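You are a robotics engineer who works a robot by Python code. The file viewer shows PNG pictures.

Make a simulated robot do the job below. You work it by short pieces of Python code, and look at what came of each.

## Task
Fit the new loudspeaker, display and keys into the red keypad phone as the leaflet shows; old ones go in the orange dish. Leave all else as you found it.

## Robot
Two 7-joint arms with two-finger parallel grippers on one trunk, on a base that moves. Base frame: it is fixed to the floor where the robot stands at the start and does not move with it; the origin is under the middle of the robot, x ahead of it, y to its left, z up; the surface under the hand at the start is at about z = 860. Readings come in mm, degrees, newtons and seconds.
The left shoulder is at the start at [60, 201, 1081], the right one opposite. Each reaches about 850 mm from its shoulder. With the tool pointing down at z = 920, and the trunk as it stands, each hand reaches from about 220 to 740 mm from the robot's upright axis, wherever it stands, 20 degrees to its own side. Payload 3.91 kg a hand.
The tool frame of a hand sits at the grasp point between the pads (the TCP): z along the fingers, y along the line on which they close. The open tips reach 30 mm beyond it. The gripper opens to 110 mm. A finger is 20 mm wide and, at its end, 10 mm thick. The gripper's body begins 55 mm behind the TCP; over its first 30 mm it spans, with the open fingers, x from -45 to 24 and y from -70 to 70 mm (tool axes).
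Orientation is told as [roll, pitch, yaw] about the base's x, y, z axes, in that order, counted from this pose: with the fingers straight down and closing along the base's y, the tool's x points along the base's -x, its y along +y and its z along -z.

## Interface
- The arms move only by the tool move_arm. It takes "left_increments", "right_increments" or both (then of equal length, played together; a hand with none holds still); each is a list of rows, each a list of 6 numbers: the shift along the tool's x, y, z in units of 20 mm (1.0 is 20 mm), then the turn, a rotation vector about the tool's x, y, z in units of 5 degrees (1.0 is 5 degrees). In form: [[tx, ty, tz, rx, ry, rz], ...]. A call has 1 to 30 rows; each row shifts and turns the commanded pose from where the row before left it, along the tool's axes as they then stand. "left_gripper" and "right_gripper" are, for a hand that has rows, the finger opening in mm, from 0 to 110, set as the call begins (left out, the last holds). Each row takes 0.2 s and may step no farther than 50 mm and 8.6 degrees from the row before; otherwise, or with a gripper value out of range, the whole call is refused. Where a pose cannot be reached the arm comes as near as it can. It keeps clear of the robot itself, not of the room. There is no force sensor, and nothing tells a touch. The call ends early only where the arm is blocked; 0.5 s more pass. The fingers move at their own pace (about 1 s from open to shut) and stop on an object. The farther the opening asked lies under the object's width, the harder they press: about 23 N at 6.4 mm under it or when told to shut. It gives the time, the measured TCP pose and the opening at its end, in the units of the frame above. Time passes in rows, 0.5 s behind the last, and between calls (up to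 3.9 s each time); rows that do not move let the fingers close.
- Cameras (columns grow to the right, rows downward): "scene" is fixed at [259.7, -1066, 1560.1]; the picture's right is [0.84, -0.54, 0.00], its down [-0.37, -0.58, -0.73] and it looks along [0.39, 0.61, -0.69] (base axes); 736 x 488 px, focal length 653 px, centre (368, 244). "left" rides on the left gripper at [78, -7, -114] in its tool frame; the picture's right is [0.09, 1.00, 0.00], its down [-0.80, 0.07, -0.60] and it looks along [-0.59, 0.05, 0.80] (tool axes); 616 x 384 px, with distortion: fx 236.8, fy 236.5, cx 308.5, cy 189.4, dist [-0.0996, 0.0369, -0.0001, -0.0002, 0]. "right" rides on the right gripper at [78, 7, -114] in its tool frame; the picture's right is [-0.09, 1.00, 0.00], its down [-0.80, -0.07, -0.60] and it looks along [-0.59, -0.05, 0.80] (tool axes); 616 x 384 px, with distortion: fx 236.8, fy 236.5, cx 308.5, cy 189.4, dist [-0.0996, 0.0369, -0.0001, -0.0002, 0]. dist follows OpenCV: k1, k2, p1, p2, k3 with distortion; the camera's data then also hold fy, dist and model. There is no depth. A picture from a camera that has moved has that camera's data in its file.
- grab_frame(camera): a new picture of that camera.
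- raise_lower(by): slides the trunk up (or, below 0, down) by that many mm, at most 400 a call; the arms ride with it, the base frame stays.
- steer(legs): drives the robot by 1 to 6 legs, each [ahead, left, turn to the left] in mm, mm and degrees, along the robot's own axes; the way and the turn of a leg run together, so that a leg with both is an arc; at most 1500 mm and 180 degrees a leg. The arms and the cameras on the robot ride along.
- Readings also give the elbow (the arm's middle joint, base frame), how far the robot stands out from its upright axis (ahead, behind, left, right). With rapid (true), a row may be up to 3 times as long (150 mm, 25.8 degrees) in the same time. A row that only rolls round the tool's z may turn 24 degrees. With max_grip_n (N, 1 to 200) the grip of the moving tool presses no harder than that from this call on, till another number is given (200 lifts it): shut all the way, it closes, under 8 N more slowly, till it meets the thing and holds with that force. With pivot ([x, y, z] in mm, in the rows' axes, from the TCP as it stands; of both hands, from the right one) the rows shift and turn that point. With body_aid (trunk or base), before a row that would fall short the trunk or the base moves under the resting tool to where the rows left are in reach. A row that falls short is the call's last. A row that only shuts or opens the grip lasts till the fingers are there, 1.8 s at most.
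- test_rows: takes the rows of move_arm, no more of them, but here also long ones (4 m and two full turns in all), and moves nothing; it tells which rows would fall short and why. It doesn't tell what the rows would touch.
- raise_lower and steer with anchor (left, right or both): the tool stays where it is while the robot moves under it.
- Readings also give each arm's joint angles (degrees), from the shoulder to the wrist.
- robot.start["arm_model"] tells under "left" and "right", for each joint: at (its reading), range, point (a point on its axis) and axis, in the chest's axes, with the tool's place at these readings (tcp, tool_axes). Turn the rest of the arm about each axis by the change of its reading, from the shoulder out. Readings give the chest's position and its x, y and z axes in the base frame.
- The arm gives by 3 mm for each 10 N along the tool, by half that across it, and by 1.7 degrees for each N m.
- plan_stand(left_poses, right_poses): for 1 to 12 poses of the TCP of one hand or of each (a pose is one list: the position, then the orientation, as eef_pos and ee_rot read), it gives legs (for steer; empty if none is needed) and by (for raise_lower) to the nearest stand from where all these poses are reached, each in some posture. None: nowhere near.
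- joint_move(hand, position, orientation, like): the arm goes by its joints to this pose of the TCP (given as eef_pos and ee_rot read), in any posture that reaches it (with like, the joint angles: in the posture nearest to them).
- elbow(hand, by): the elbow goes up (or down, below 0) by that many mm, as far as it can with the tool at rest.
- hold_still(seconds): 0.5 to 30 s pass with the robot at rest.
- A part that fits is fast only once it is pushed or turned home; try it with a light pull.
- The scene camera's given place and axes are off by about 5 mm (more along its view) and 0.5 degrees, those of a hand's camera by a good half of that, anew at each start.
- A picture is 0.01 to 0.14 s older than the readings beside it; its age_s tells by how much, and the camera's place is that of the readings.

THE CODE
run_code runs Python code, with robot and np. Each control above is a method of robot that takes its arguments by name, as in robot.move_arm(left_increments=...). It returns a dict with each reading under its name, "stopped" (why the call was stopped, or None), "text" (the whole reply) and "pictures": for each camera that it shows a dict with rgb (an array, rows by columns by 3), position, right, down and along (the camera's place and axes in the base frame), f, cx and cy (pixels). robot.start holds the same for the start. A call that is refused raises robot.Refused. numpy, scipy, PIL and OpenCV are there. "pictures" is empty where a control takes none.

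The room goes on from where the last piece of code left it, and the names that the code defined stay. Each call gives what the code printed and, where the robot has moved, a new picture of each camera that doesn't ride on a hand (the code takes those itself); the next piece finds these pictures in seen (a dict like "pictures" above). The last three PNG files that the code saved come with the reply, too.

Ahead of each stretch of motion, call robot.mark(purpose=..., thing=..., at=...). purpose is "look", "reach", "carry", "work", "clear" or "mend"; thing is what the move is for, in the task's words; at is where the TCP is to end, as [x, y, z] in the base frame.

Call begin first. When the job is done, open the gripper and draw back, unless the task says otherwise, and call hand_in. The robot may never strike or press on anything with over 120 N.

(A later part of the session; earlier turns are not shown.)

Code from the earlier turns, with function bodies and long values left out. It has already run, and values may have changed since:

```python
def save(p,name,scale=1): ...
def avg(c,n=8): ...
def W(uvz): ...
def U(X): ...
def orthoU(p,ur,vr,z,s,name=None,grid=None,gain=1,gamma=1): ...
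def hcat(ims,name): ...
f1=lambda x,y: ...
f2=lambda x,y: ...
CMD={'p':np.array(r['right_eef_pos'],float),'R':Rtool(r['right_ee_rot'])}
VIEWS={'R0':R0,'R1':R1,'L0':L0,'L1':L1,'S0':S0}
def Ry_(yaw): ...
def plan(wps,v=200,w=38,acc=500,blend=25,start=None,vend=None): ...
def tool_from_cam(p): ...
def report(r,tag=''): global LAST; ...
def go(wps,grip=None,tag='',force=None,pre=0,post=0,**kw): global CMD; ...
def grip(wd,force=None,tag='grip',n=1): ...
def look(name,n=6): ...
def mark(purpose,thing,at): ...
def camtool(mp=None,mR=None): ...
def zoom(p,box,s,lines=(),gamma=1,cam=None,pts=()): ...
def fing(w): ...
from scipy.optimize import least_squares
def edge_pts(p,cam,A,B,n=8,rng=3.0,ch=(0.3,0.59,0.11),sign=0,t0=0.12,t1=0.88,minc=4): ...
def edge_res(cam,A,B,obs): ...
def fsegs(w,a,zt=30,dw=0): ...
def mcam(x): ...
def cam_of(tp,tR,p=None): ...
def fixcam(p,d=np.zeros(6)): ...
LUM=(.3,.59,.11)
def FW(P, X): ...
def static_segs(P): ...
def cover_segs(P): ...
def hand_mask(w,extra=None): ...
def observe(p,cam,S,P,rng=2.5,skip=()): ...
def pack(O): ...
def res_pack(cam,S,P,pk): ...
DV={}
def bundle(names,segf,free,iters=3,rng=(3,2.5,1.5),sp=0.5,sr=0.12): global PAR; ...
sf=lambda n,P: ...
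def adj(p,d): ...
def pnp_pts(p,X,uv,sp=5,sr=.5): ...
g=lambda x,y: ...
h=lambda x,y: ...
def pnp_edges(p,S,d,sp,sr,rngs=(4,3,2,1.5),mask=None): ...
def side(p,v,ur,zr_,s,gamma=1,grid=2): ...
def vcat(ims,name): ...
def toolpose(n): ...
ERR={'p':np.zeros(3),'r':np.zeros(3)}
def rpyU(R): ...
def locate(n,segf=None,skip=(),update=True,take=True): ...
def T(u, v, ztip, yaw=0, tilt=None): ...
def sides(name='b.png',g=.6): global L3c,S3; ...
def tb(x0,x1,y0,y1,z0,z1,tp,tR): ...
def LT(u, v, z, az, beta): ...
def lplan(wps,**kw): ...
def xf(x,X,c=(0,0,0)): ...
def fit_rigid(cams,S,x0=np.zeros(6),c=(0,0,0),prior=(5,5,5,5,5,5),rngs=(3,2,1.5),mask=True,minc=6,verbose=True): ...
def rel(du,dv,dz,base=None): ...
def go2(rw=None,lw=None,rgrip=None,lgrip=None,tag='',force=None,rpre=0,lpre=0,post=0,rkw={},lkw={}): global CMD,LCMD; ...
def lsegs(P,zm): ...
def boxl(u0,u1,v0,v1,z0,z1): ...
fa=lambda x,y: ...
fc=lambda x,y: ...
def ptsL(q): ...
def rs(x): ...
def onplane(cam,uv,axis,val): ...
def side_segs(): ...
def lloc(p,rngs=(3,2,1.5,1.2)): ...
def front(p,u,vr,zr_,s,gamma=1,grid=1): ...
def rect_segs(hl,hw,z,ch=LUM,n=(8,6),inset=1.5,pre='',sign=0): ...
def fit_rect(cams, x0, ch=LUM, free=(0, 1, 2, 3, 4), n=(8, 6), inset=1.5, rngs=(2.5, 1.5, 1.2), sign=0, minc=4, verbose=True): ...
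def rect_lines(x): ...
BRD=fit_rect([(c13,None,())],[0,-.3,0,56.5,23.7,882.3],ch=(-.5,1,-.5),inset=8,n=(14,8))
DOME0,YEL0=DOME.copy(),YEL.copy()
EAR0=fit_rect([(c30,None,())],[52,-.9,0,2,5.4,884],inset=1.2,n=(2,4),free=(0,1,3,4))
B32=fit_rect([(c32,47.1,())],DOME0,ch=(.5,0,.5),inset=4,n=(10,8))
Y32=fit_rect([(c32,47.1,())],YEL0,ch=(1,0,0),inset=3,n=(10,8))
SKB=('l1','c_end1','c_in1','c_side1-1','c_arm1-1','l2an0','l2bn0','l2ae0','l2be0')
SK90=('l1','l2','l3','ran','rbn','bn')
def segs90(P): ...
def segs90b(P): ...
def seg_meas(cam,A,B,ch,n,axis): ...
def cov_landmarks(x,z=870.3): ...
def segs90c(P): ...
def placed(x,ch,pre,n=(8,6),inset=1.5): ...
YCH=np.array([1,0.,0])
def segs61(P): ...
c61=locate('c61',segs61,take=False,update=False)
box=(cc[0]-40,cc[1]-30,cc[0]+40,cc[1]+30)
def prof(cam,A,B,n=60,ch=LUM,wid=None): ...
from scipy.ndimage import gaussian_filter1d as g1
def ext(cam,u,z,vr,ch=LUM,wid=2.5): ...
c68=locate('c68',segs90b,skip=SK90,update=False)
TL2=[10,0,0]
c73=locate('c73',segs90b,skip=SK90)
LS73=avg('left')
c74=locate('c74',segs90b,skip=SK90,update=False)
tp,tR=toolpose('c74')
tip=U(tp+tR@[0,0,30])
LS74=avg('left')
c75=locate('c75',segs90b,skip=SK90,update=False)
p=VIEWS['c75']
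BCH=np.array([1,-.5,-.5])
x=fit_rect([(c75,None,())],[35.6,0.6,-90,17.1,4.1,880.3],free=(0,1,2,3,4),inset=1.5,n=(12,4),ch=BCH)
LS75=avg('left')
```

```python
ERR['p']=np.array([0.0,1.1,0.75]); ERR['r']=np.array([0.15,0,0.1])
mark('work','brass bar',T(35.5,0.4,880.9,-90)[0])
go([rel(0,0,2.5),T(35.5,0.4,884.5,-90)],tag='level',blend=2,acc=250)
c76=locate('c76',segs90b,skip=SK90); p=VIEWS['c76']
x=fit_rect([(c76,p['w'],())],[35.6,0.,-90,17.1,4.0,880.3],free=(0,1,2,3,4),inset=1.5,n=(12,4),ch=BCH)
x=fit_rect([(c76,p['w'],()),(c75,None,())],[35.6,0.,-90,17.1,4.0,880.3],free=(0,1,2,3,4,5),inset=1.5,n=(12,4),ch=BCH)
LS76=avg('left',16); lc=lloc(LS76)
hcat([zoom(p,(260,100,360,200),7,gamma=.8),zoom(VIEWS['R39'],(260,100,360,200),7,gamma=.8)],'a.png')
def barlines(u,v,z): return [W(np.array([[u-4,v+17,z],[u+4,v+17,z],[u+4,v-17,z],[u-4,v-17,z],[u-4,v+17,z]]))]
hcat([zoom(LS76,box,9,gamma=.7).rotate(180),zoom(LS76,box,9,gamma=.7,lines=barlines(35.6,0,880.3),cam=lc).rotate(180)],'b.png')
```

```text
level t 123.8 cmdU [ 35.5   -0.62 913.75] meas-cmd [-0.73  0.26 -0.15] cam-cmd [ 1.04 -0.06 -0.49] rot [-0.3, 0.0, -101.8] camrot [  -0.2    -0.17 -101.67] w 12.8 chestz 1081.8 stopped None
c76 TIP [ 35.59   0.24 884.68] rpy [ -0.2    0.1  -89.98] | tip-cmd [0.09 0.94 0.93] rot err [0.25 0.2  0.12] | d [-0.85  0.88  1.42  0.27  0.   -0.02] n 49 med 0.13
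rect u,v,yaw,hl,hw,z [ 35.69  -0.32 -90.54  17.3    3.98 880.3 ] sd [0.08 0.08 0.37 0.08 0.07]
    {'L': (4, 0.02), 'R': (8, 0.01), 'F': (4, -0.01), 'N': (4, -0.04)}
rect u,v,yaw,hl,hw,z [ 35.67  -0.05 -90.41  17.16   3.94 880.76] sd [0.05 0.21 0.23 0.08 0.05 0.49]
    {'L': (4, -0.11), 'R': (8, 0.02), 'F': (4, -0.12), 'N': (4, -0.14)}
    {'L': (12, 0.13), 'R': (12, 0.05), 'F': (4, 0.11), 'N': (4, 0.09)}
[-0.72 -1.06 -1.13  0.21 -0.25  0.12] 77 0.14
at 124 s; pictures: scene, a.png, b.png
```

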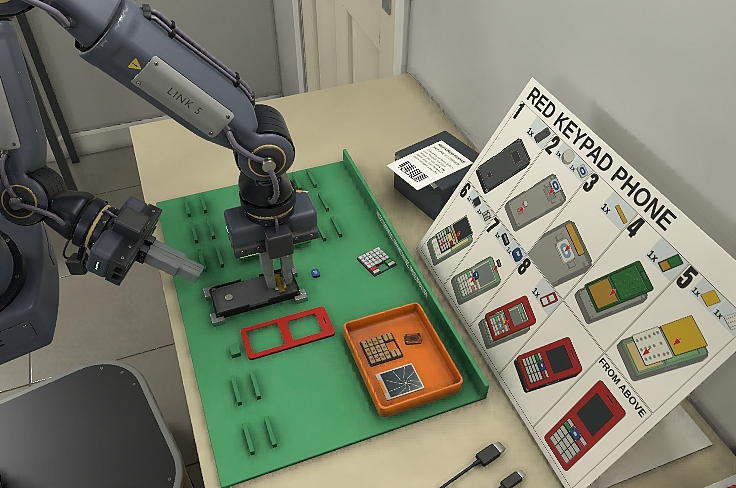

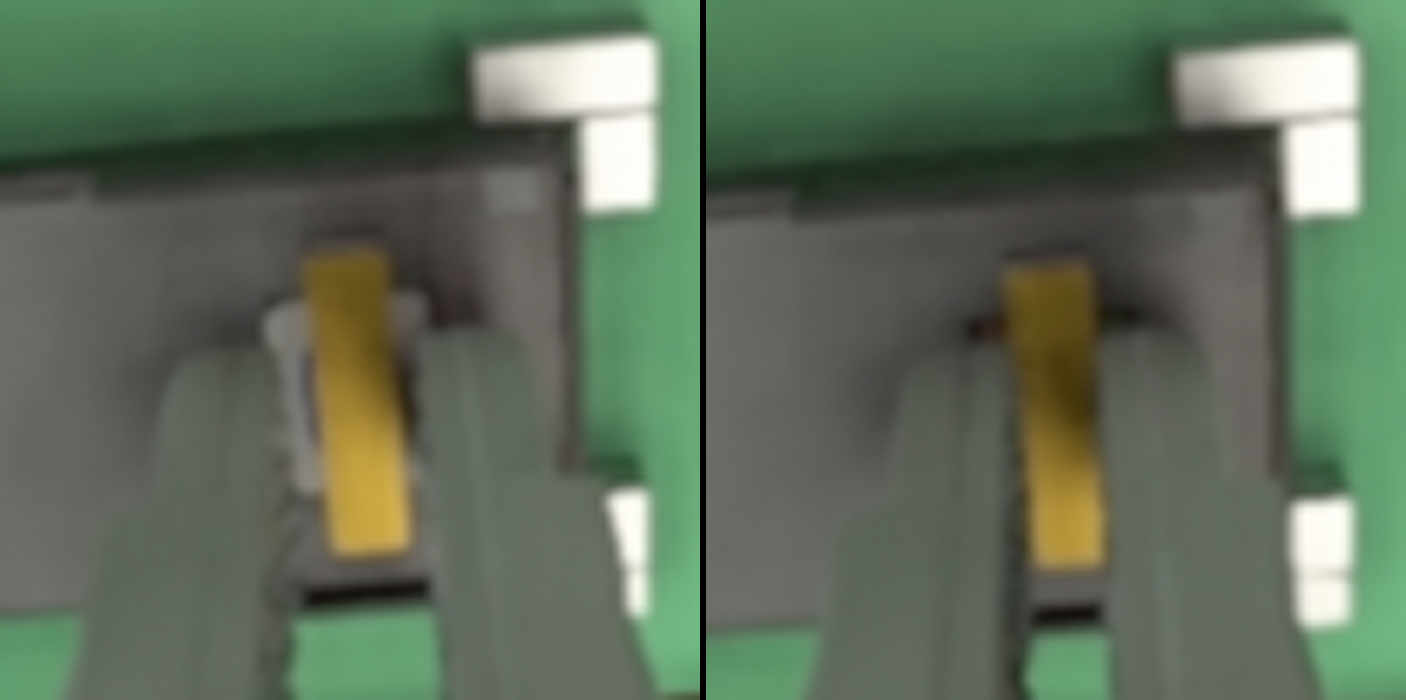

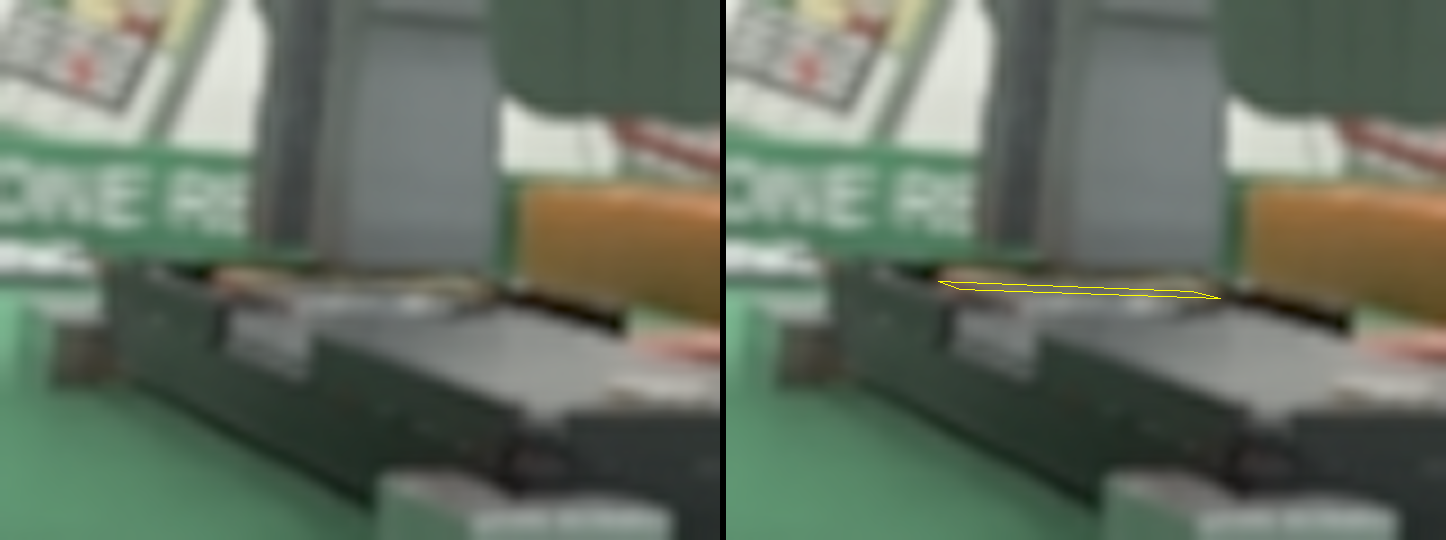

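```python
go([T(35.6,0.3,876.0,-90)],grip=0,force=10,pre=4,tag='press',v=15,acc=100)
c77=locate('c77',segs90b,skip=SK90,update=False); p=VIEWS['c77']
LS77=avg('left',16); lc=lloc(LS77)
hcat([zoom(LS77,box,9,gamma=.7).rotate(180),zoom(LS77,box,9,gamma=.7,lines=barlines(35.6,0,880.3),cam=lc).rotate(180)],'b.png')
hcat([zoom(p,(260,100,360,200),7,gamma=.8),zoom(VIEWS['R39'],(260,100,360,200),7,gamma=.8)],'a.png')
```

```text
press t 126.2 cmdU [ 35.41  -0.51 905.07] meas-cmd [0.65 0.32 4.83] cam-cmd [0.19 1.25 3.85] rot [0.3, -0.2, -101.9] camrot [   0.41   -0.27 -101.72] w 0.9 chestz 1080.5 stopped None
c77 TIP [ 36.23   0.7  880.94] rpy [  0.37  -0.13 -90.  ] | tip-cmd [0.72 1.34 5.87] rot err [ 0.12 -0.17  0.12] | d [0.44 0.02 2.02 0.14 0.04 0.01] n 53 med 0.15
[-0.64 -1.19 -0.91  0.24 -0.19  0.14] 78 0.17
at 126 s; pictures: scene, b.png, a.png
```

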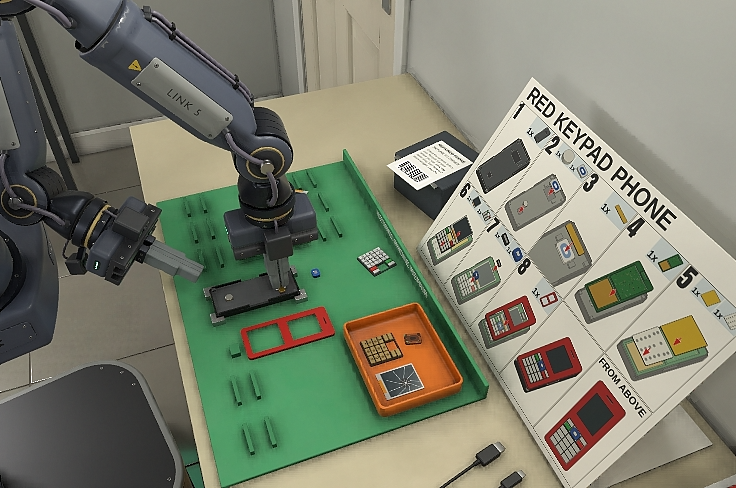

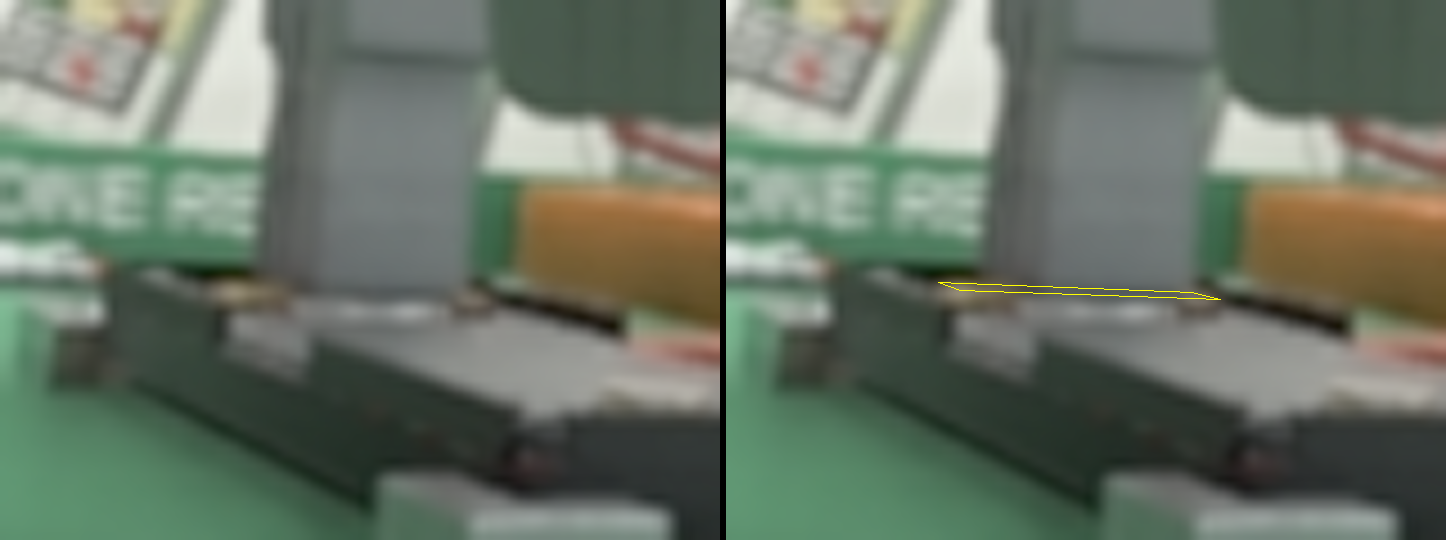

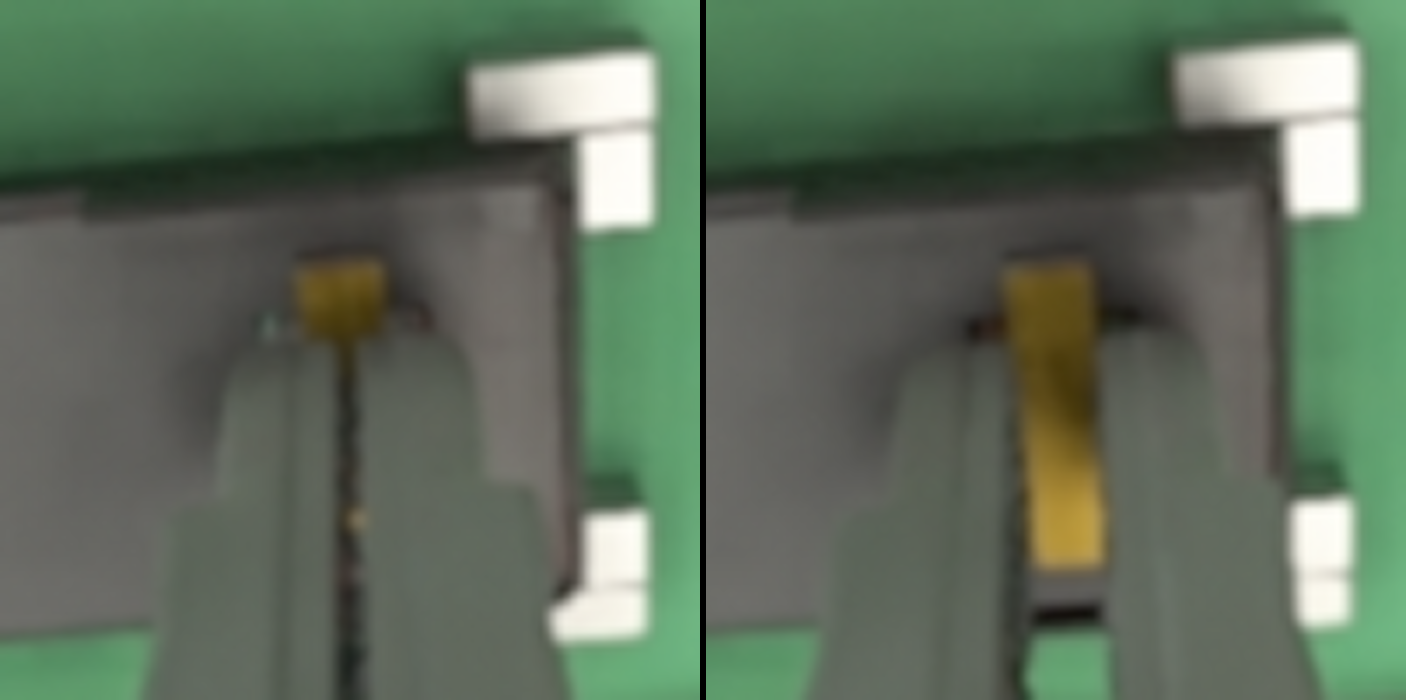

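```python
go([T(35.6,0.3,882.6,-90)],tag='ease',v=40,acc=200)
grip(12,tag='open')
c78=locate('c78',segs90b,skip=SK90,update=False); p=VIEWS['c78']
x=fit_rect([(c78,p['w'],())],[35.6,0.3,-90,17.1,4.0,880.3],free=(0,1,2,3,4),inset=1.5,n=(12,4),ch=BCH)
LS78=avg('left',16); lc=lloc(LS78)
hcat([zoom(LS78,box,9,gamma=.7).rotate(180),zoom(LS76,box,9,gamma=.7).rotate(180)],'b.png')
hcat([zoom(p,(260,100,360,200),7,gamma=.8),zoom(VIEWS['c76'],(260,100,360,200),7,gamma=.8)],'a.png')
```

```text
ease t 127.0 cmdU [ 35.41  -0.51 911.67] meas-cmd [-0.57  1.29 -0.27] cam-cmd [-0.56  1.62 -0.32] rot [0.2, -0.2, -101.9] camrot [   0.25   -0.35 -101.74] w 0.9 chestz 1080.0 stopped None
open t 127.7 cmdU [ 35.41  -0.51 911.67] meas-cmd [-0.22  1.05 -0.07] cam-cmd [-0.24  1.39 -0.07] rot [0.1, -0.3, -101.8] camrot [   0.18   -0.31 -101.74] w 11.8 chestz 1080.2 stopped None
c78 TIP [ 35.88   0.53 882.1 ] rpy [  0.17  -0.06 -90.01] | tip-cmd [0.37 1.17 0.43] rot err [0.19 0.02 0.11] | d [ 0.62 -0.32  0.5   0.25  0.    0.02] n 47 med 0.13
rect u,v,yaw,hl,hw,z [ 35.85   0.64 -90.05  17.17   4.12 880.3 ] sd [0.48 0.08 1.88 0.08 0.09]
    {'L': (2, 0.0), 'R': (2, -0.0), 'F': (4, -0.0), 'N': (4, 0.01)}
[-0.7  -1.12 -0.9   0.23 -0.22  0.12] 77 0.14
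at 128 s; pictures: scene, b.png, a.png
```

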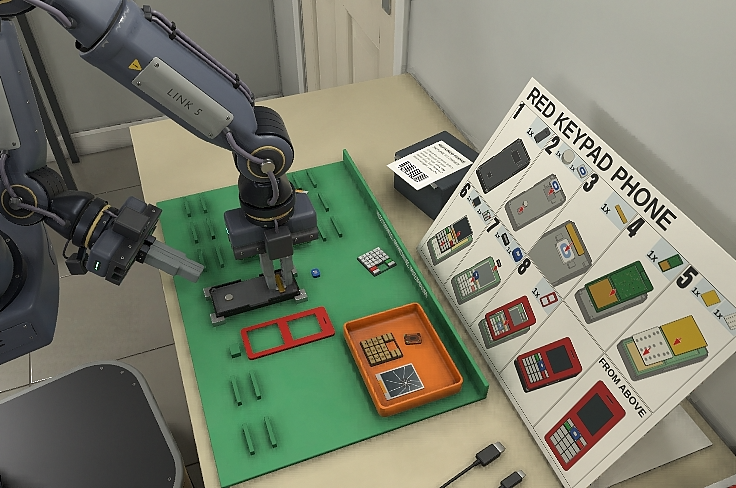

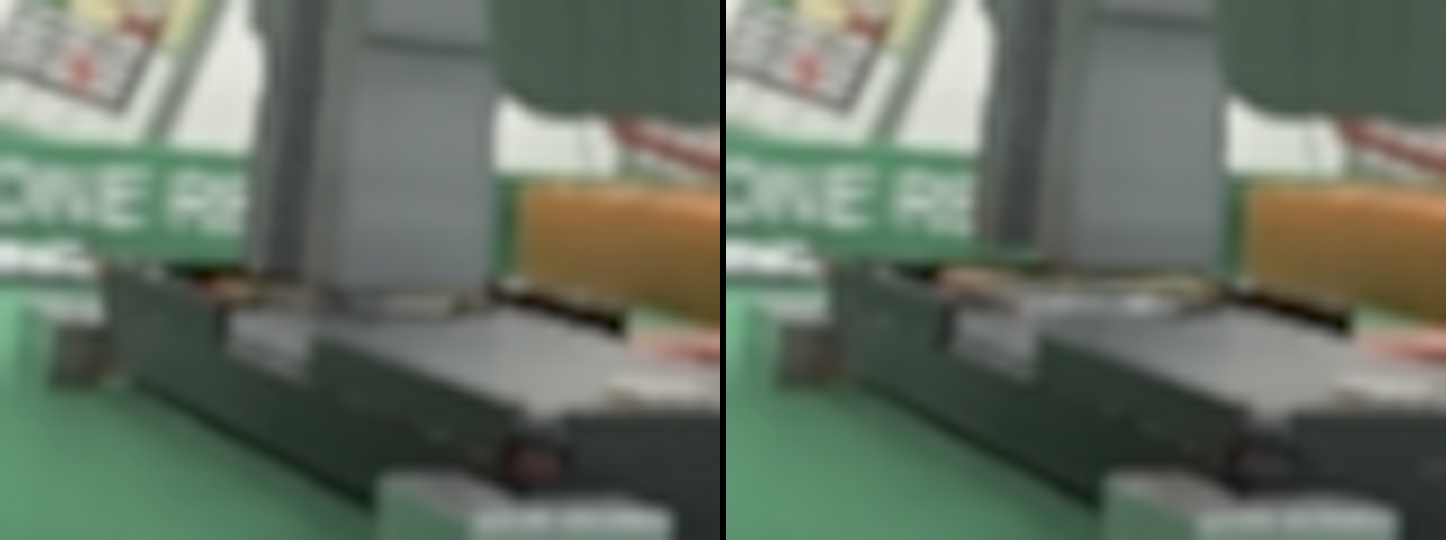

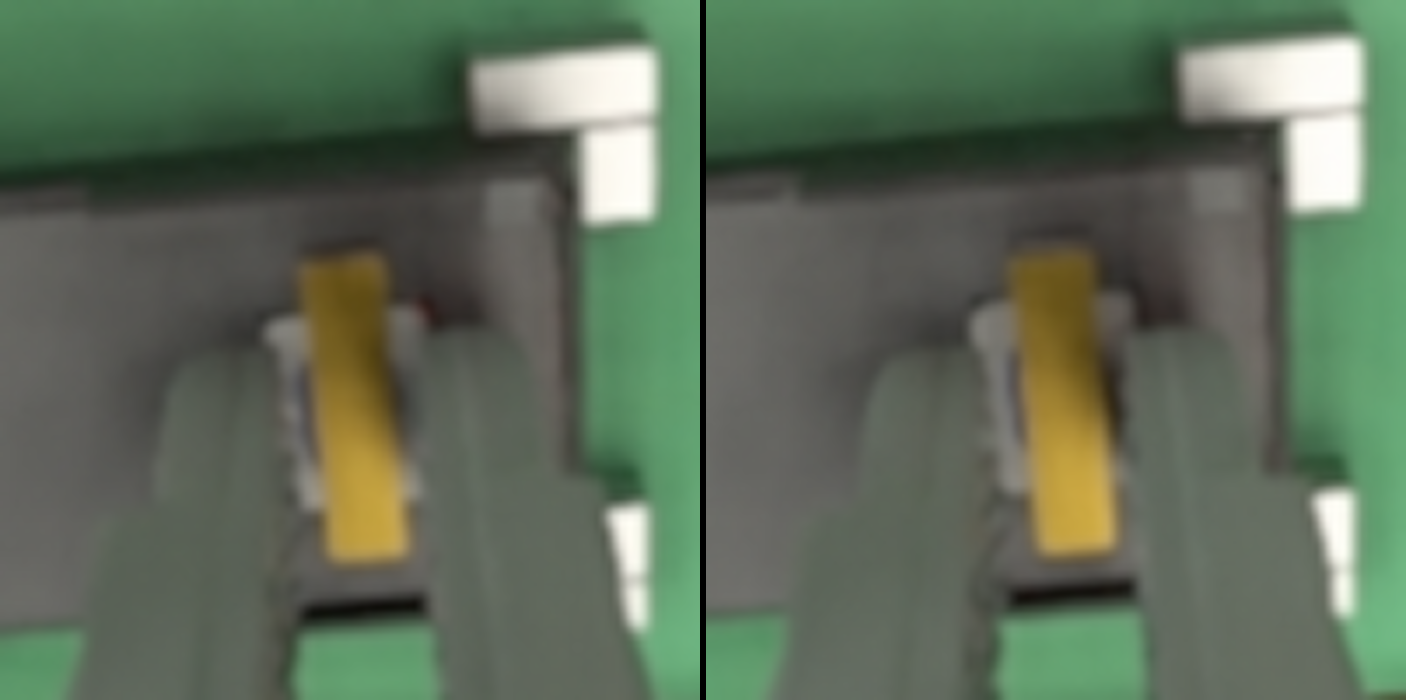

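```python
ERR['p']=np.array([0.3,1.15,0.7])
go([T(35.8,0.5,879.7,-90)],tag='down',v=30,acc=150)
grip(0,force=6,tag='pinch')
c79=locate('c79',segs90b,skip=SK90,update=False); LS79=avg('left',12)
P79=dict(CMD)
go([rel(0,0,2.6)],tag='light pull',v=15,acc=100)
c80=locate('c80',segs90b,skip=SK90,update=False); LS80=avg('left',12)
hcat([zoom(LS79,box,9,gamma=.7).rotate(180),zoom(LS80,box,9,gamma=.7).rotate(180)],'b.png')
hcat([zoom(VIEWS['c79'],(260,100,360,200),7,gamma=.8),zoom(VIEWS['c80'],(260,100,360,200),7,gamma=.8)],'a.png')
```

```text
down t 128.3 cmdU [ 35.4   -0.52 909.  ] meas-cmd [-0.08 -0.55  1.4 ] cam-cmd [ 0.9  -0.48  0.74] rot [0.1, -0.3, -101.8] camrot [   0.18   -0.34 -101.73] w 11.8 chestz 1080.2 stopped None
pinch t 129.2 cmdU [ 35.4   -0.52 909.  ] meas-cmd [-0.14 -0.25  1.4 ] cam-cmd [ 0.78 -0.18  0.73] rot [0.0, -0.2, -101.8] camrot [   0.09   -0.25 -101.74] w 7.4 chestz 1080.2 stopped None
c79 TIP [ 35.87   0.48 880.32] rpy [  0.06  -0.   -90.04] | tip-cmd [0.37 1.13 1.32] rot err [0.24 0.14 0.08] | d [-0.33  1.18  0.59  0.24  0.04 -0.01] n 47 med 0.14
light pull t 129.9 cmdU [ 35.4   -0.52 911.6 ] meas-cmd [-0.31 -0.39 -0.3 ] cam-cmd [0.26 0.96 0.08] rot [-0.1, -0.1, -101.7] camrot [  -0.13   -0.19 -101.79] w 7.4 chestz 1080.1 stopped None
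c80 TIP [ 35.84  -0.12 882.22] rpy [ -0.06   0.07 -90.04] | tip-cmd [0.34 0.53 0.62] rot err [0.32 0.26 0.08] | d [ 0.21 -0.59  0.54  0.26 -0.07  0.03] n 48 med 0.14
at 130 s; pictures: scene, b.png, a.png
```

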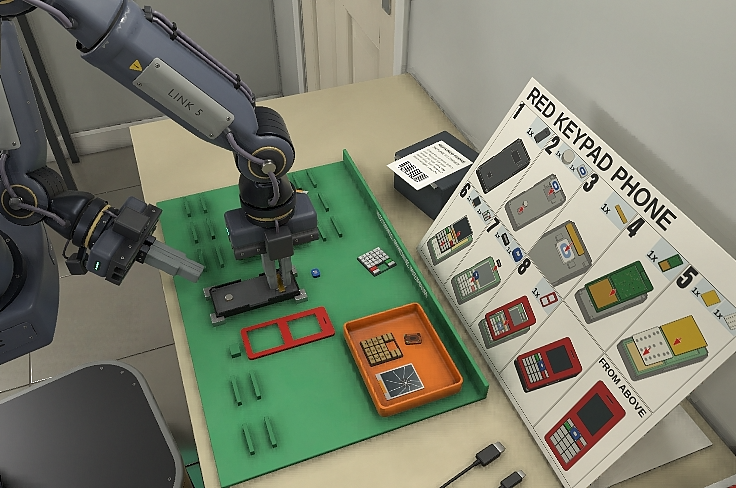

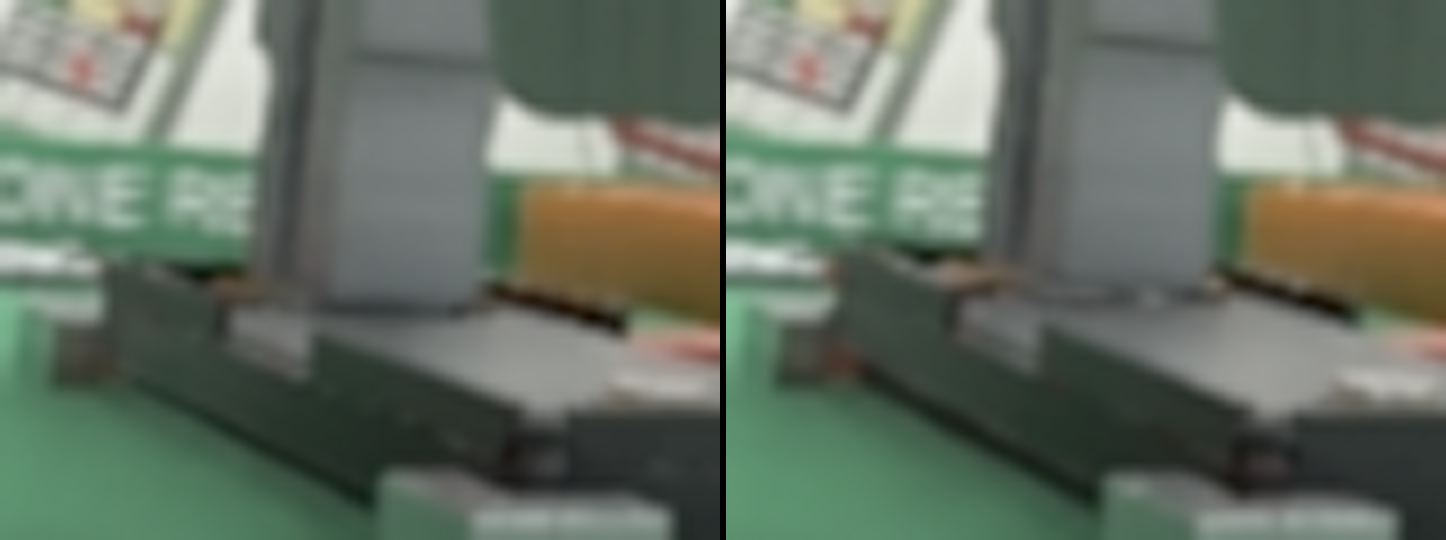

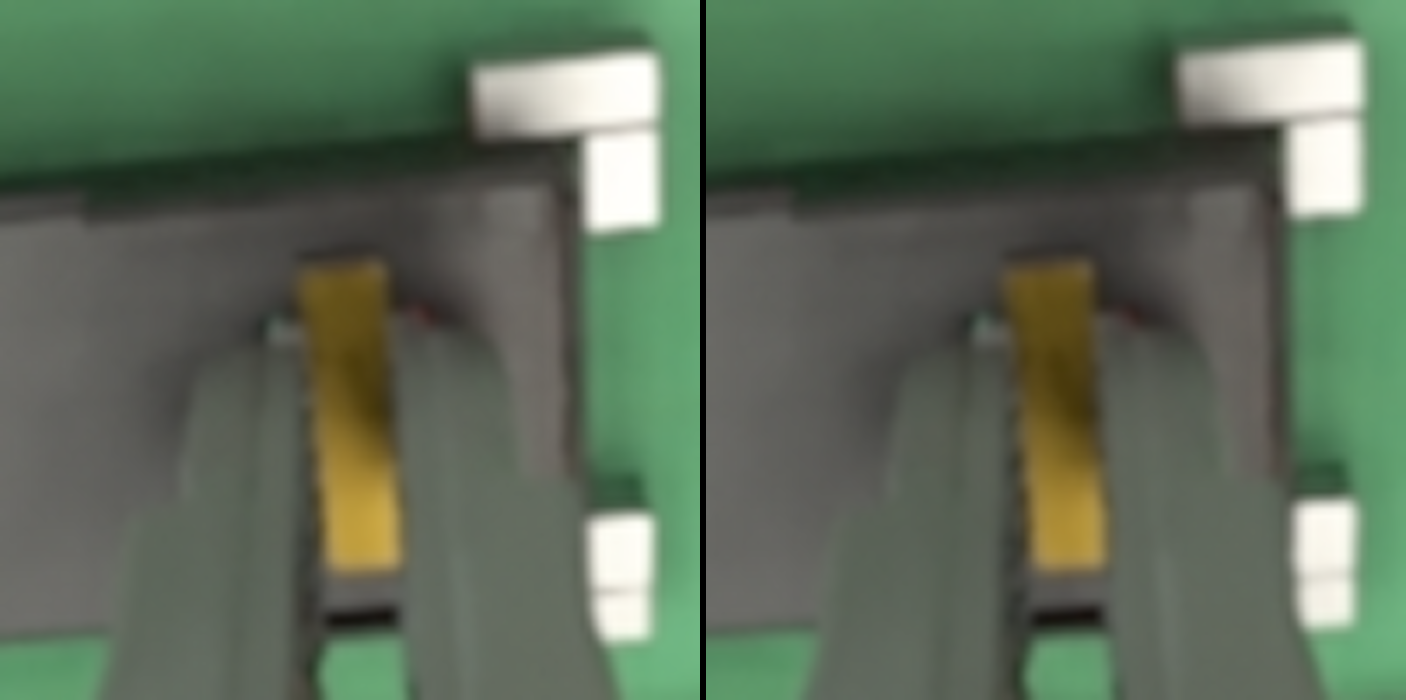

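```python
go([rel(0,0.3,-2.2)],tag='set back',v=20,acc=100)
mark('clear','brass bar',rel(0,0,15)[0])
grip(12,tag='open')
c81=locate('c81',segs90b,skip=SK90,update=False)
ERR['p']=np.array([-0.8,1.0,0.7]); ERR['r']=np.array([0.0,0,0.1])
mark('reach','board',T(48,94,871.2,0)[0])
go([rel(0,0,9)],tag='up',acc=400)
c82=locate('c82',segs90b,skip=SK90,update=False)
go([T(40,25,898,-65),T(47.9,94,896,0),T(47.9,94,884,0)],grip=55,tag='over board',blend=10,vend=200)
c83=locate('c83',skip=SKB); p=VIEWS['c83']; save(p,'a.png',2)
D83=fit_rect([(c83,p['w'],())],[18.9,94,0.3,23.1,21.1,874.9],free=(0,1,2,3,4))
Y83=fit_rect([(c83,p['w'],())],[69.7,94,0.3,25.05,20.05,874.9],free=(0,1,2,3,4),ch=YCH)
```

```text
set back t 130.6 cmdU [ 35.4   -0.22 909.4 ] meas-cmd [-0.02 -1.14  1.6 ] cam-cmd [ 0.97 -0.07 -0.47] rot [-0.1, -0.1, -101.7] camrot [  -0.02   -0.24 -101.74] w 7.4 chestz 1080.2 stopped None
open t 131.4 cmdU [ 35.4   -0.22 909.4 ] meas-cmd [ 0.7  -0.17  0.4 ] cam-cmd [0.96 1.41 0.58] rot [0.3, -0.3, -101.9] camrot [   0.31   -0.31 -101.78] w 12.1 chestz 1080.2 stopped None
c81 TIP [ 36.4    1.09 880.36] rpy [  0.3   -0.16 -89.98] | tip-cmd [0.9  1.44 0.96] rot err [ 0.09 -0.1   0.14] | d [-0.12 -0.02  0.37  0.15  0.01  0.08] n 46 med 0.12
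up t 132.1 cmdU [ 35.4   -0.22 918.4 ] meas-cmd [ 0.68 -0.08  0.  ] cam-cmd [ 0.28  0.25 -0.01] rot [0.3, -0.3, -101.9] camrot [   0.38   -0.39 -101.77] w 12.1 chestz 1080.2 stopped None
c82 TIP [ 35.66   0.75 888.87] rpy [  0.32  -0.13 -90.02] | tip-cmd [0.16 1.1  0.47] rot err [ 0.12 -0.12  0.11] | d [-0.19  0.78  0.48  0.27  0.06  0.04] n 48 med 0.11
over board t 135.8 cmdU [ 48.7  93.  913.3] meas-cmd [-1.28  1.28  1.4 ] cam-cmd [-2.49  2.42 -0.18] rot [0.0, 0.2, -11.7] camrot [ -0.     0.14 -11.68] w 54.8 chestz 1080.2 stopped None
c83 TIP [ 47.91  94.44 883.62] rpy [-0.08  0.1  -0.03] | tip-cmd [-0.79  1.44  0.32] rot err [-0.08  0.1   0.07] | d [ 1.75 -0.93  0.51 -0.08 -0.04 -0.07] n 33 med 0.09
rect u,v,yaw,hl,hw,z [ 18.72  94.48   0.09  23.06  21.08 874.9 ] sd [0.06 0.05 0.16 0.06 0.05]
    {'L': (8, 0.01), 'R': (8, -0.04), 'F': (6, -0.03), 'N': (6, -0.02)}
rect u,v,yaw,hl,hw,z [ 69.58  94.15   0.15  24.95  20.03 874.9 ] sd [0.08 0.05 0.18 0.08 0.05]
    {'L': (8, -0.03), 'R': (8, 0.03), 'F': (6, 0.01), 'N': (6, 0.04)}
at 136 s; pictures: scene, a.png
```

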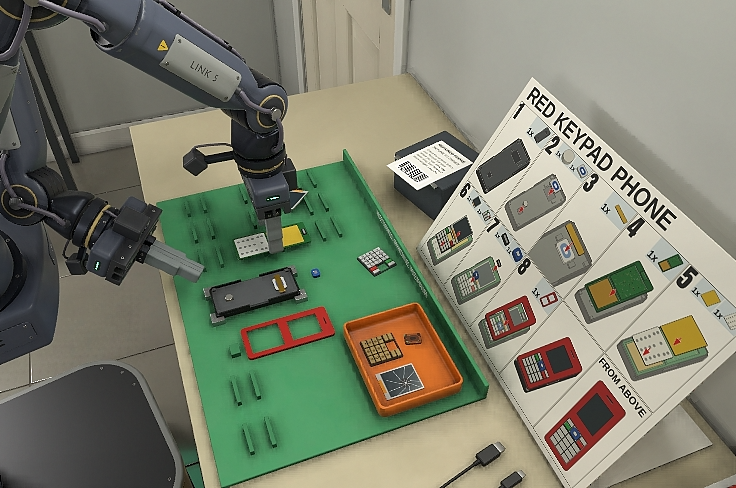

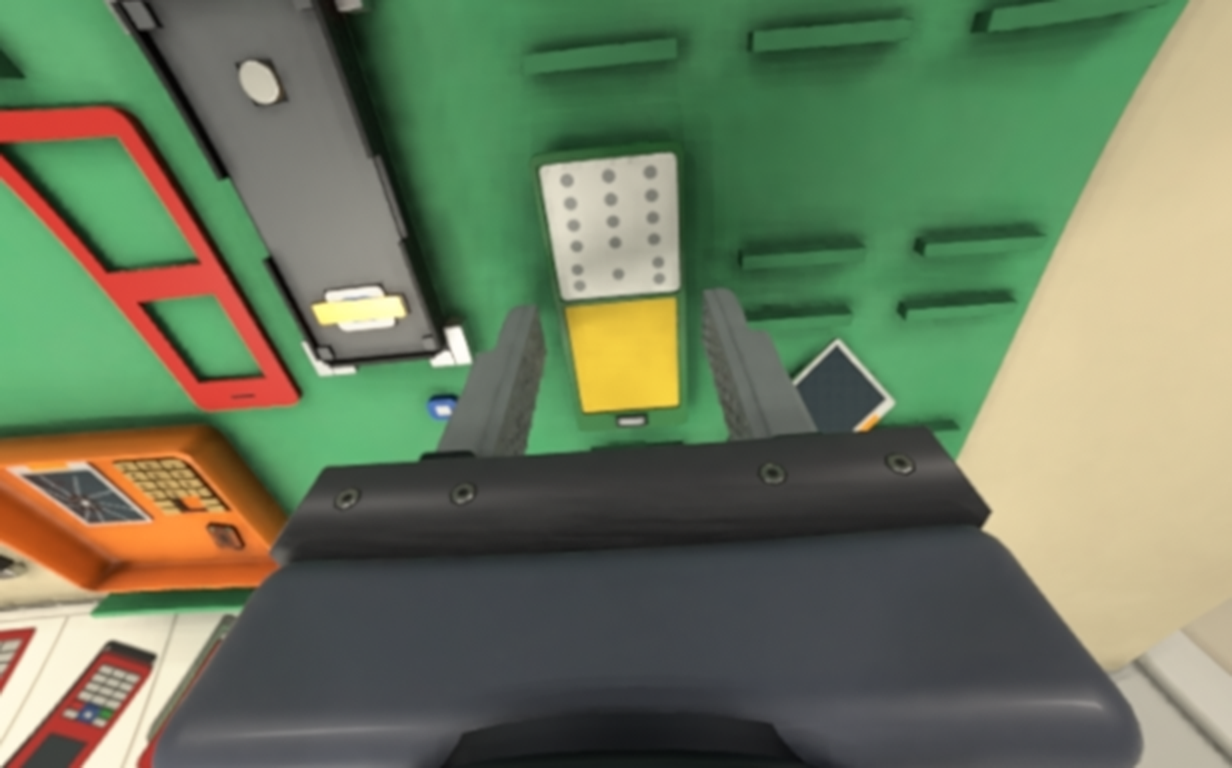

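```python
print('BRD',BRD,'B32',B32,'Y32',Y32,'DOME0',DOME0,'YEL0',YEL0,'EAR0',EAR0)
c36=fixcam(VIEWS['R36'],DV['R36'])
hcat([orthoU(c68,(-68,68),(-34,34),881.5,7,grid=10,gamma=.7),orthoU(c82,(-68,68),(-34,34),881.5,7,grid=10,gamma=.7),orthoU(c36,(-68,68),(-34,34),881.5,7,grid=10,gamma=.7)],'a.png')
def coin(cam,x0=(-35.5,0.4),z=879.5,r=5,ch=LUM):
    x=np.array([x0[0],x0[1],r]);
    for it in range(3):
        pts=[]
        for a in np.linspace(0,2*np.pi,32,endpoint=False):
            d=np.array([np.cos(a),np.sin(a),0]);c=np.array([x[0],x[1],z])
            P_,y=prof(cam,c+d*(x[2]-1.5),c+d*(x[2]+1.5),61,ch=ch); k=np.argmin(np.gradient(g1(y,4))[5:-5])+5; pts.append(P_[k,:2])
        pts=np.array(pts); x=least_squares(lambda x:np.linalg.norm(pts-x[:2],axis=1)-x[2],x,loss='soft_l1',f_scale=.2).x
    return x.round(2)
for nme,cm in (('c68',c68),('c76',c76),('c78',c78),('c81',c81),('c82',c82),('R36',c36),('c83',c83)):
    print(nme,'coin',coin(cm,(-34,0.4)))
    if nme not in('c68',): fit_rect([(cm,VIEWS[nme]['w'],())],[35.8,0.3,-90,17.1,4.0,880.3],free=(0,1,3,4),inset=1.5,n=(12,4),ch=BCH)
```

```text
BRD [  1.06947943  -0.91062997   0.26610587  57.95994833  23.99789193 882.3       ] B32 [-29.5860022   -0.66354689   0.09591027  23.06885462  21.12024155 882.3       ] Y32 [ 21.1916932   -1.09937595   0.05674202  24.90017474  20.05115519 882.3       ] DOME0 [-29.68491174  -1.16629579   0.10890038  23.10847221  21.05868103 882.3       ] YEL0 [ 21.02371903  -0.77601385  -0.01009998  25.06765064  20.04494222 882.3       ] EAR0 [ 51.38363742  -0.96434886   0.           1.77317339   5.05412224 884.        ]
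c68 coin [-36.19   0.02   5.1 ]
c76 coin [-36.02   0.18   5.17]
rect u,v,yaw,hl,hw,z [ 35.75  -0.31 -90.    17.29   4.04 880.3 ] sd [0.08 0.08 0.08 0.08]
    {'L': (4, 0.02), 'R': (8, -0.02), 'F': (4, -0.02), 'N': (4, -0.03)}
c78 coin [-36.2    0.06   5.18]
rect u,v,yaw,hl,hw,z [ 35.86   0.64 -90.    17.17   4.13 880.3 ] sd [0.09 0.08 0.08 0.09]
    {'L': (2, 0.0), 'R': (2, -0.0), 'F': (4, 0.0), 'N': (4, 0.01)}
c81 coin [-35.92  -0.01   5.23]
rect u,v,yaw,hl,hw,z [ 35.89   0.64 -90.    17.1    3.96 880.3 ] sd [0.11 0.08 0.08 0.11]
    {'L': (5, 0.02), 'R': (1, 0.0), 'F': (4, -0.01), 'N': (4, 0.02)}
c82 coin [-35.95  -0.02   5.23]
rect u,v,yaw,hl,hw,z [ 35.97   0.58 -90.    17.09   3.94 880.3 ] sd [0.08 0.09 0.09 0.08]
    {'L': (3, -0.05), 'R': (12, 0.07), 'F': (4, 0.03), 'N': (4, -0.04)}
R36 coin [-35.63  -0.46   5.29]
rect u,v,yaw,hl,hw,z [ 36.49  -0.24 -90.    17.05   3.9  880.3 ] sd [0.06 0.08 0.08 0.06]
    {'L': (12, -0.07), 'R': (12, 0.0), 'F': (4, -0.0), 'N': (4, -0.03)}
c83 coin [-36.15   0.28   5.1 ]
rect u,v,yaw,hl,hw,z [ 35.49   0.76 -90.    17.55   4.41 880.3 ] sd [0.06 0.09 0.09 0.06]
    {'L': (12, -0.0), 'R': (12, 0.07), 'F': (4, -0.01), 'N': (4, -0.04)}
at 136 s; pictures: a.png
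```

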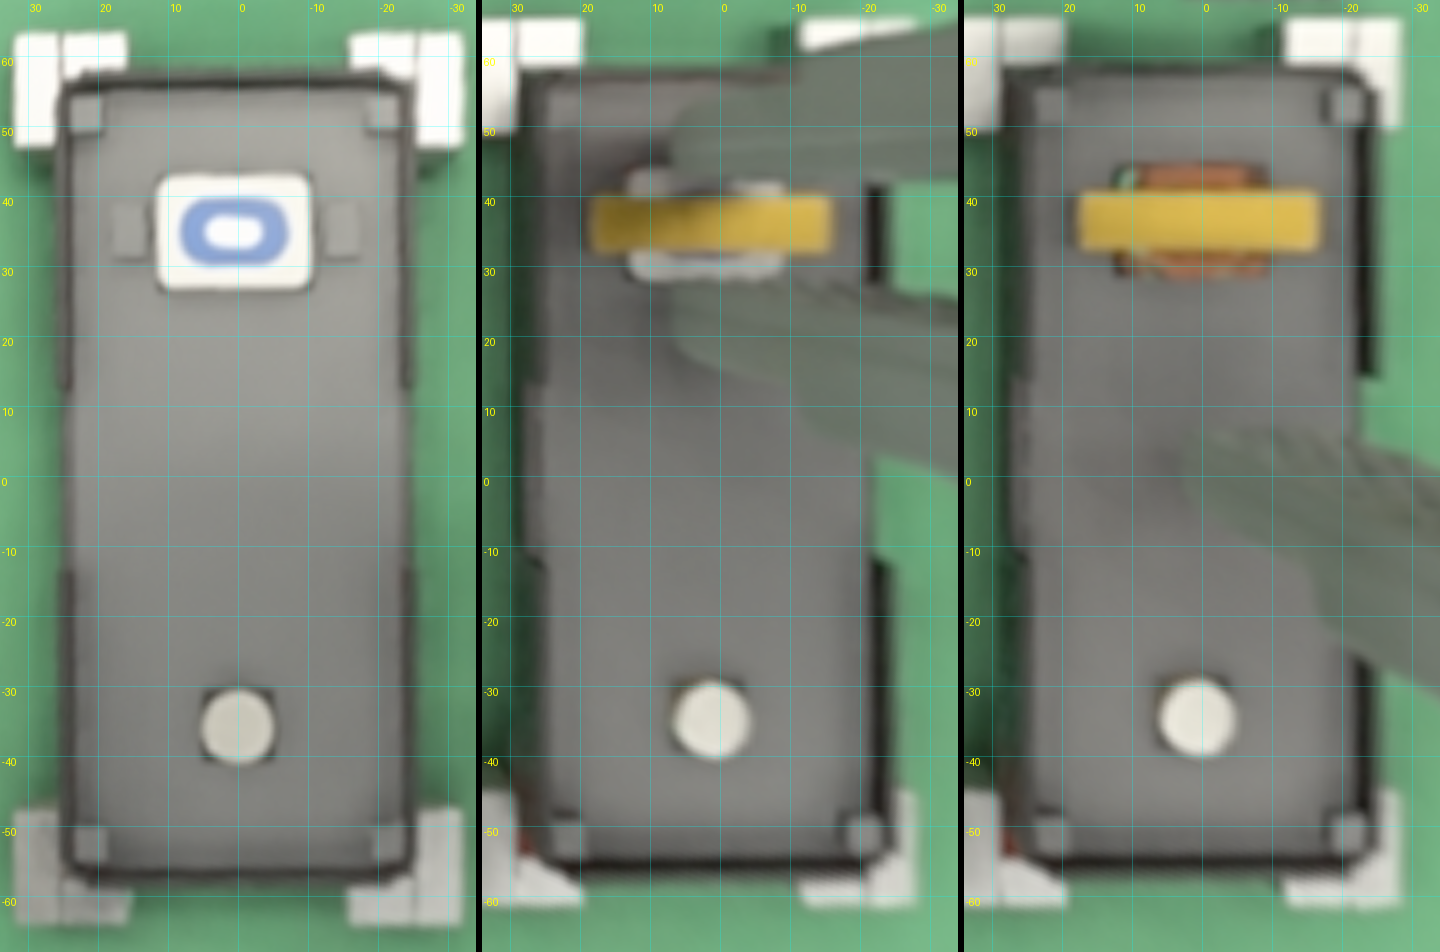

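```python
hcat([orthoU(c83,(-18,114),(62,126),875.4,7,grid=10,gamma=.9),orthoU(c61,(-18,114),(62,126),875.4,7,grid=10,gamma=.9),orthoU(fixcam(VIEWS['R30'],DV['R30']) if 'R30' in DV else c83,(-66,66),(-32,32),882.8,7,grid=10,gamma=.9)],'a.png')
def show(cam,A,B,n,wid,ch=LUM,ax=0):
    P_,y=prof(cam,A,B,n,wid=wid,ch=ch); print(' '.join('%.1f:%d'%(a,b) for a,b in zip(P_[:,ax],y)))
for u in (40,-40):
    show(c68,(u,28,881.8),(u,21,881.8),15,(6,0,0),ax=1); show(c68,(u,-28,881.8),(u,-21,881.8),15,(6,0,0),ax=1)
show(c68,(53,0,881.8),(61,0,881.8),17,(0,8,0)); show(c68,(-53,0,881.8),(-61,0,881.8),17,(0,8,0))
print('board ends'); show(c83,(-12,94,875.4),(-3,94,875.4),19,(0,12,0)); show(c83,(99,110,875.4),(109,110,875.4),21,(0,4,0))
```

```text
28.0:71 27.5:68 27.0:66 26.5:65 26.0:68 25.5:71 25.0:68 24.5:57 24.0:54 23.5:75 23.0:99 22.5:107 22.0:109 21.5:110 21.0:113
-28.0:87 -27.5:84 -27.0:83 -26.5:81 -26.0:80 -25.5:79 -25.0:80 -24.5:78 -24.0:70 -23.5:64 -23.0:76 -22.5:100 -22.0:116 -21.5:123 -21.0:125
28.0:73 27.5:69 27.0:67 26.5:65 26.0:60 25.5:51 25.0:46 24.5:43 24.0:40 23.5:43 23.0:55 22.5:66 22.0:70 21.5:71 21.0:73
-28.0:69 -27.5:68 -27.0:66 -26.5:63 -26.0:58 -25.5:52 -25.0:46 -24.5:41 -24.0:43 -23.5:53 -23.0:67 -22.5:76 -22.0:78 -21.5:78 -21.0:79
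53.0:118 53.5:115 54.0:110 54.5:98 55.0:72 55.5:44 56.0:34 56.5:48 57.0:66 57.5:78 58.0:87 58.5:97 59.0:106 59.5:110 60.0:111 60.5:111 61.0:112
-53.0:77 -53.5:75 -54.0:73 -54.5:72 -55.0:70 -55.5:62 -56.0:48 -56.5:35 -57.0:34 -57.5:42 -58.0:48 -58.5:54 -59.0:61 -59.5:67 -60.0:71 -60.5:73 -61.0:75
board ends
-12.0:66 -11.5:61 -11.0:57 -10.5:53 -10.0:51 -9.5:49 -9.0:48 -8.5:50 -8.0:57 -7.5:66 -7.0:71 -6.5:72 -6.0:71 -5.5:70 -5.0:87 -4.5:128 -4.0:170 -3.5:189 -3.0:191
99.0:111 99.5:111 100.0:111 100.5:111 101.0:111 101.5:111 102.0:111 102.5:111 103.0:111 103.5:111 104.0:111 104.5:111 105.0:111 105.5:111 106.0:111 106.5:111 107.0:111 107.5:110 108.0:110 108.5:109 109.0:108
at 136 s; pictures: a.png
```

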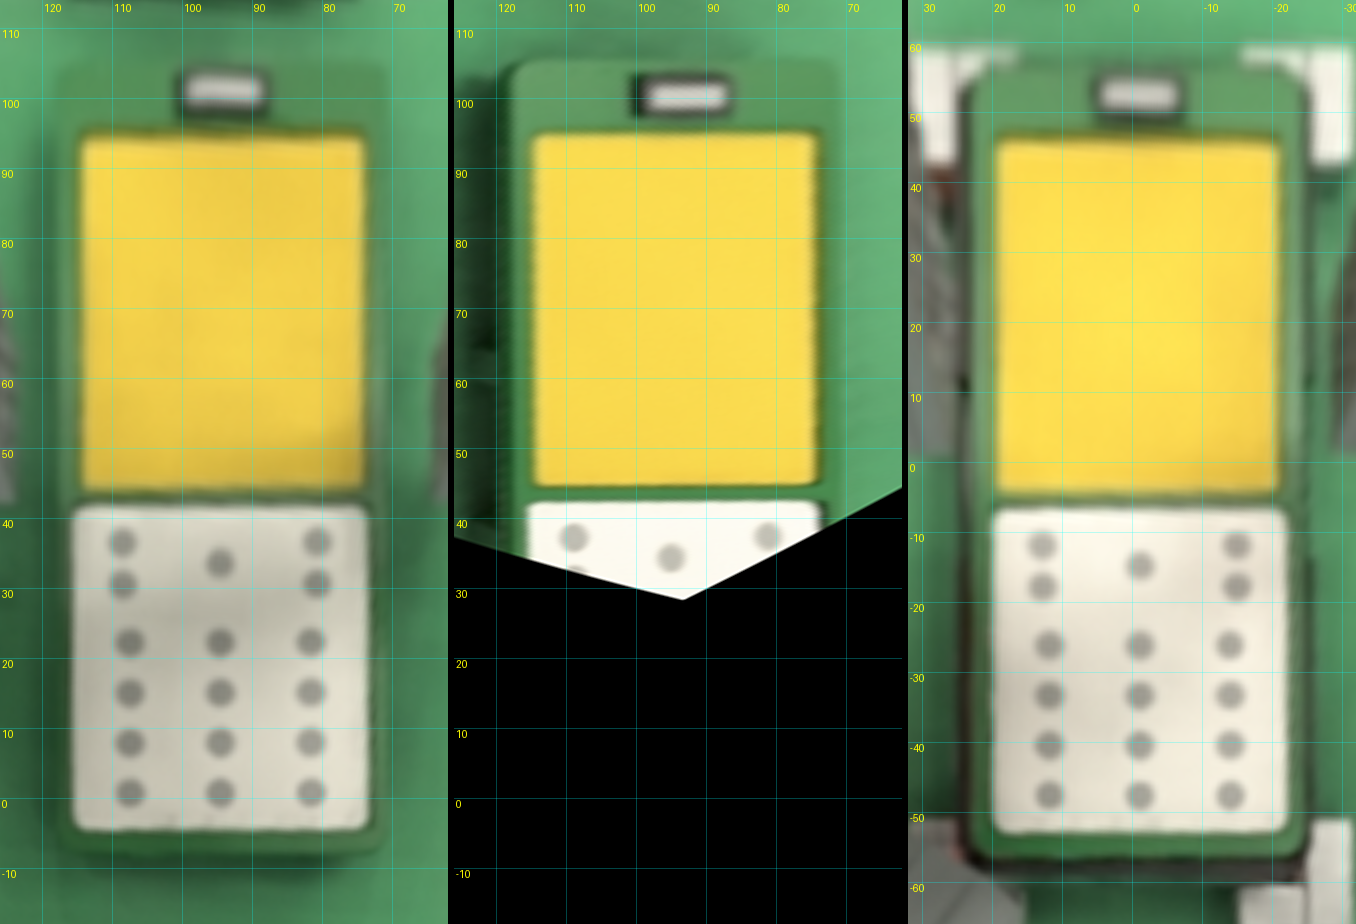

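```python
ERR['p']=np.array([-0.8,1.3,0.5]); ERR['r']=np.array([0.0,0.1,0.07])
go([T(48.0,94.25,871.3,0.1)],tag='down',vend=120)
c84=locate('c84',skip=SKB,update=False)
D84=fit_rect([(c84,VIEWS['c84']['w'],())],[18.9,94,0.3,23.1,21.1,874.9],free=(0,1,2,3,4))
Y84=fit_rect([(c84,VIEWS['c84']['w'],())],[69.7,94,0.3,25.05,20.05,874.9],free=(0,1,2,3,4),ch=YCH)
save(VIEWS['c84'],'a.png',2)
```

```text
down t 136.7 cmdU [ 48.75  92.95 900.8 ] meas-cmd [ 0.52  0.79 -0.2 ] cam-cmd [-1.25 -0.63 -0.35] rot [0.0, 0.2, -11.8] camrot [ -0.05   0.11 -11.68] w 54.8 chestz 1080.2 stopped None
c84 TIP [ 48.47  93.   871.53] rpy [0.03 0.14 0.05] | tip-cmd [-0.33  0.05  0.73] rot err [0.03 0.24 0.02] | d [1.05 0.66 1.08 0.08 0.03 0.01] n 31 med 0.14
rect u,v,yaw,hl,hw,z [ 18.86  93.85   0.21  23.1   21.11 874.9 ] sd [0.06 0.05 0.17 0.06 0.05]
    {'L': (8, -0.03), 'R': (8, -0.03), 'F': (6, 0.0), 'N': (6, -0.05)}
rect u,v,yaw,hl,hw,z [ 69.81  93.73   0.27  24.94  20.17 874.9 ] sd [5.66 0.06 0.17 5.66 0.05]
    {'L': (8, -0.02), 'R': (8, 0.01), 'N': (6, -0.0)}
at 137 s; pictures: scene, a.png
```

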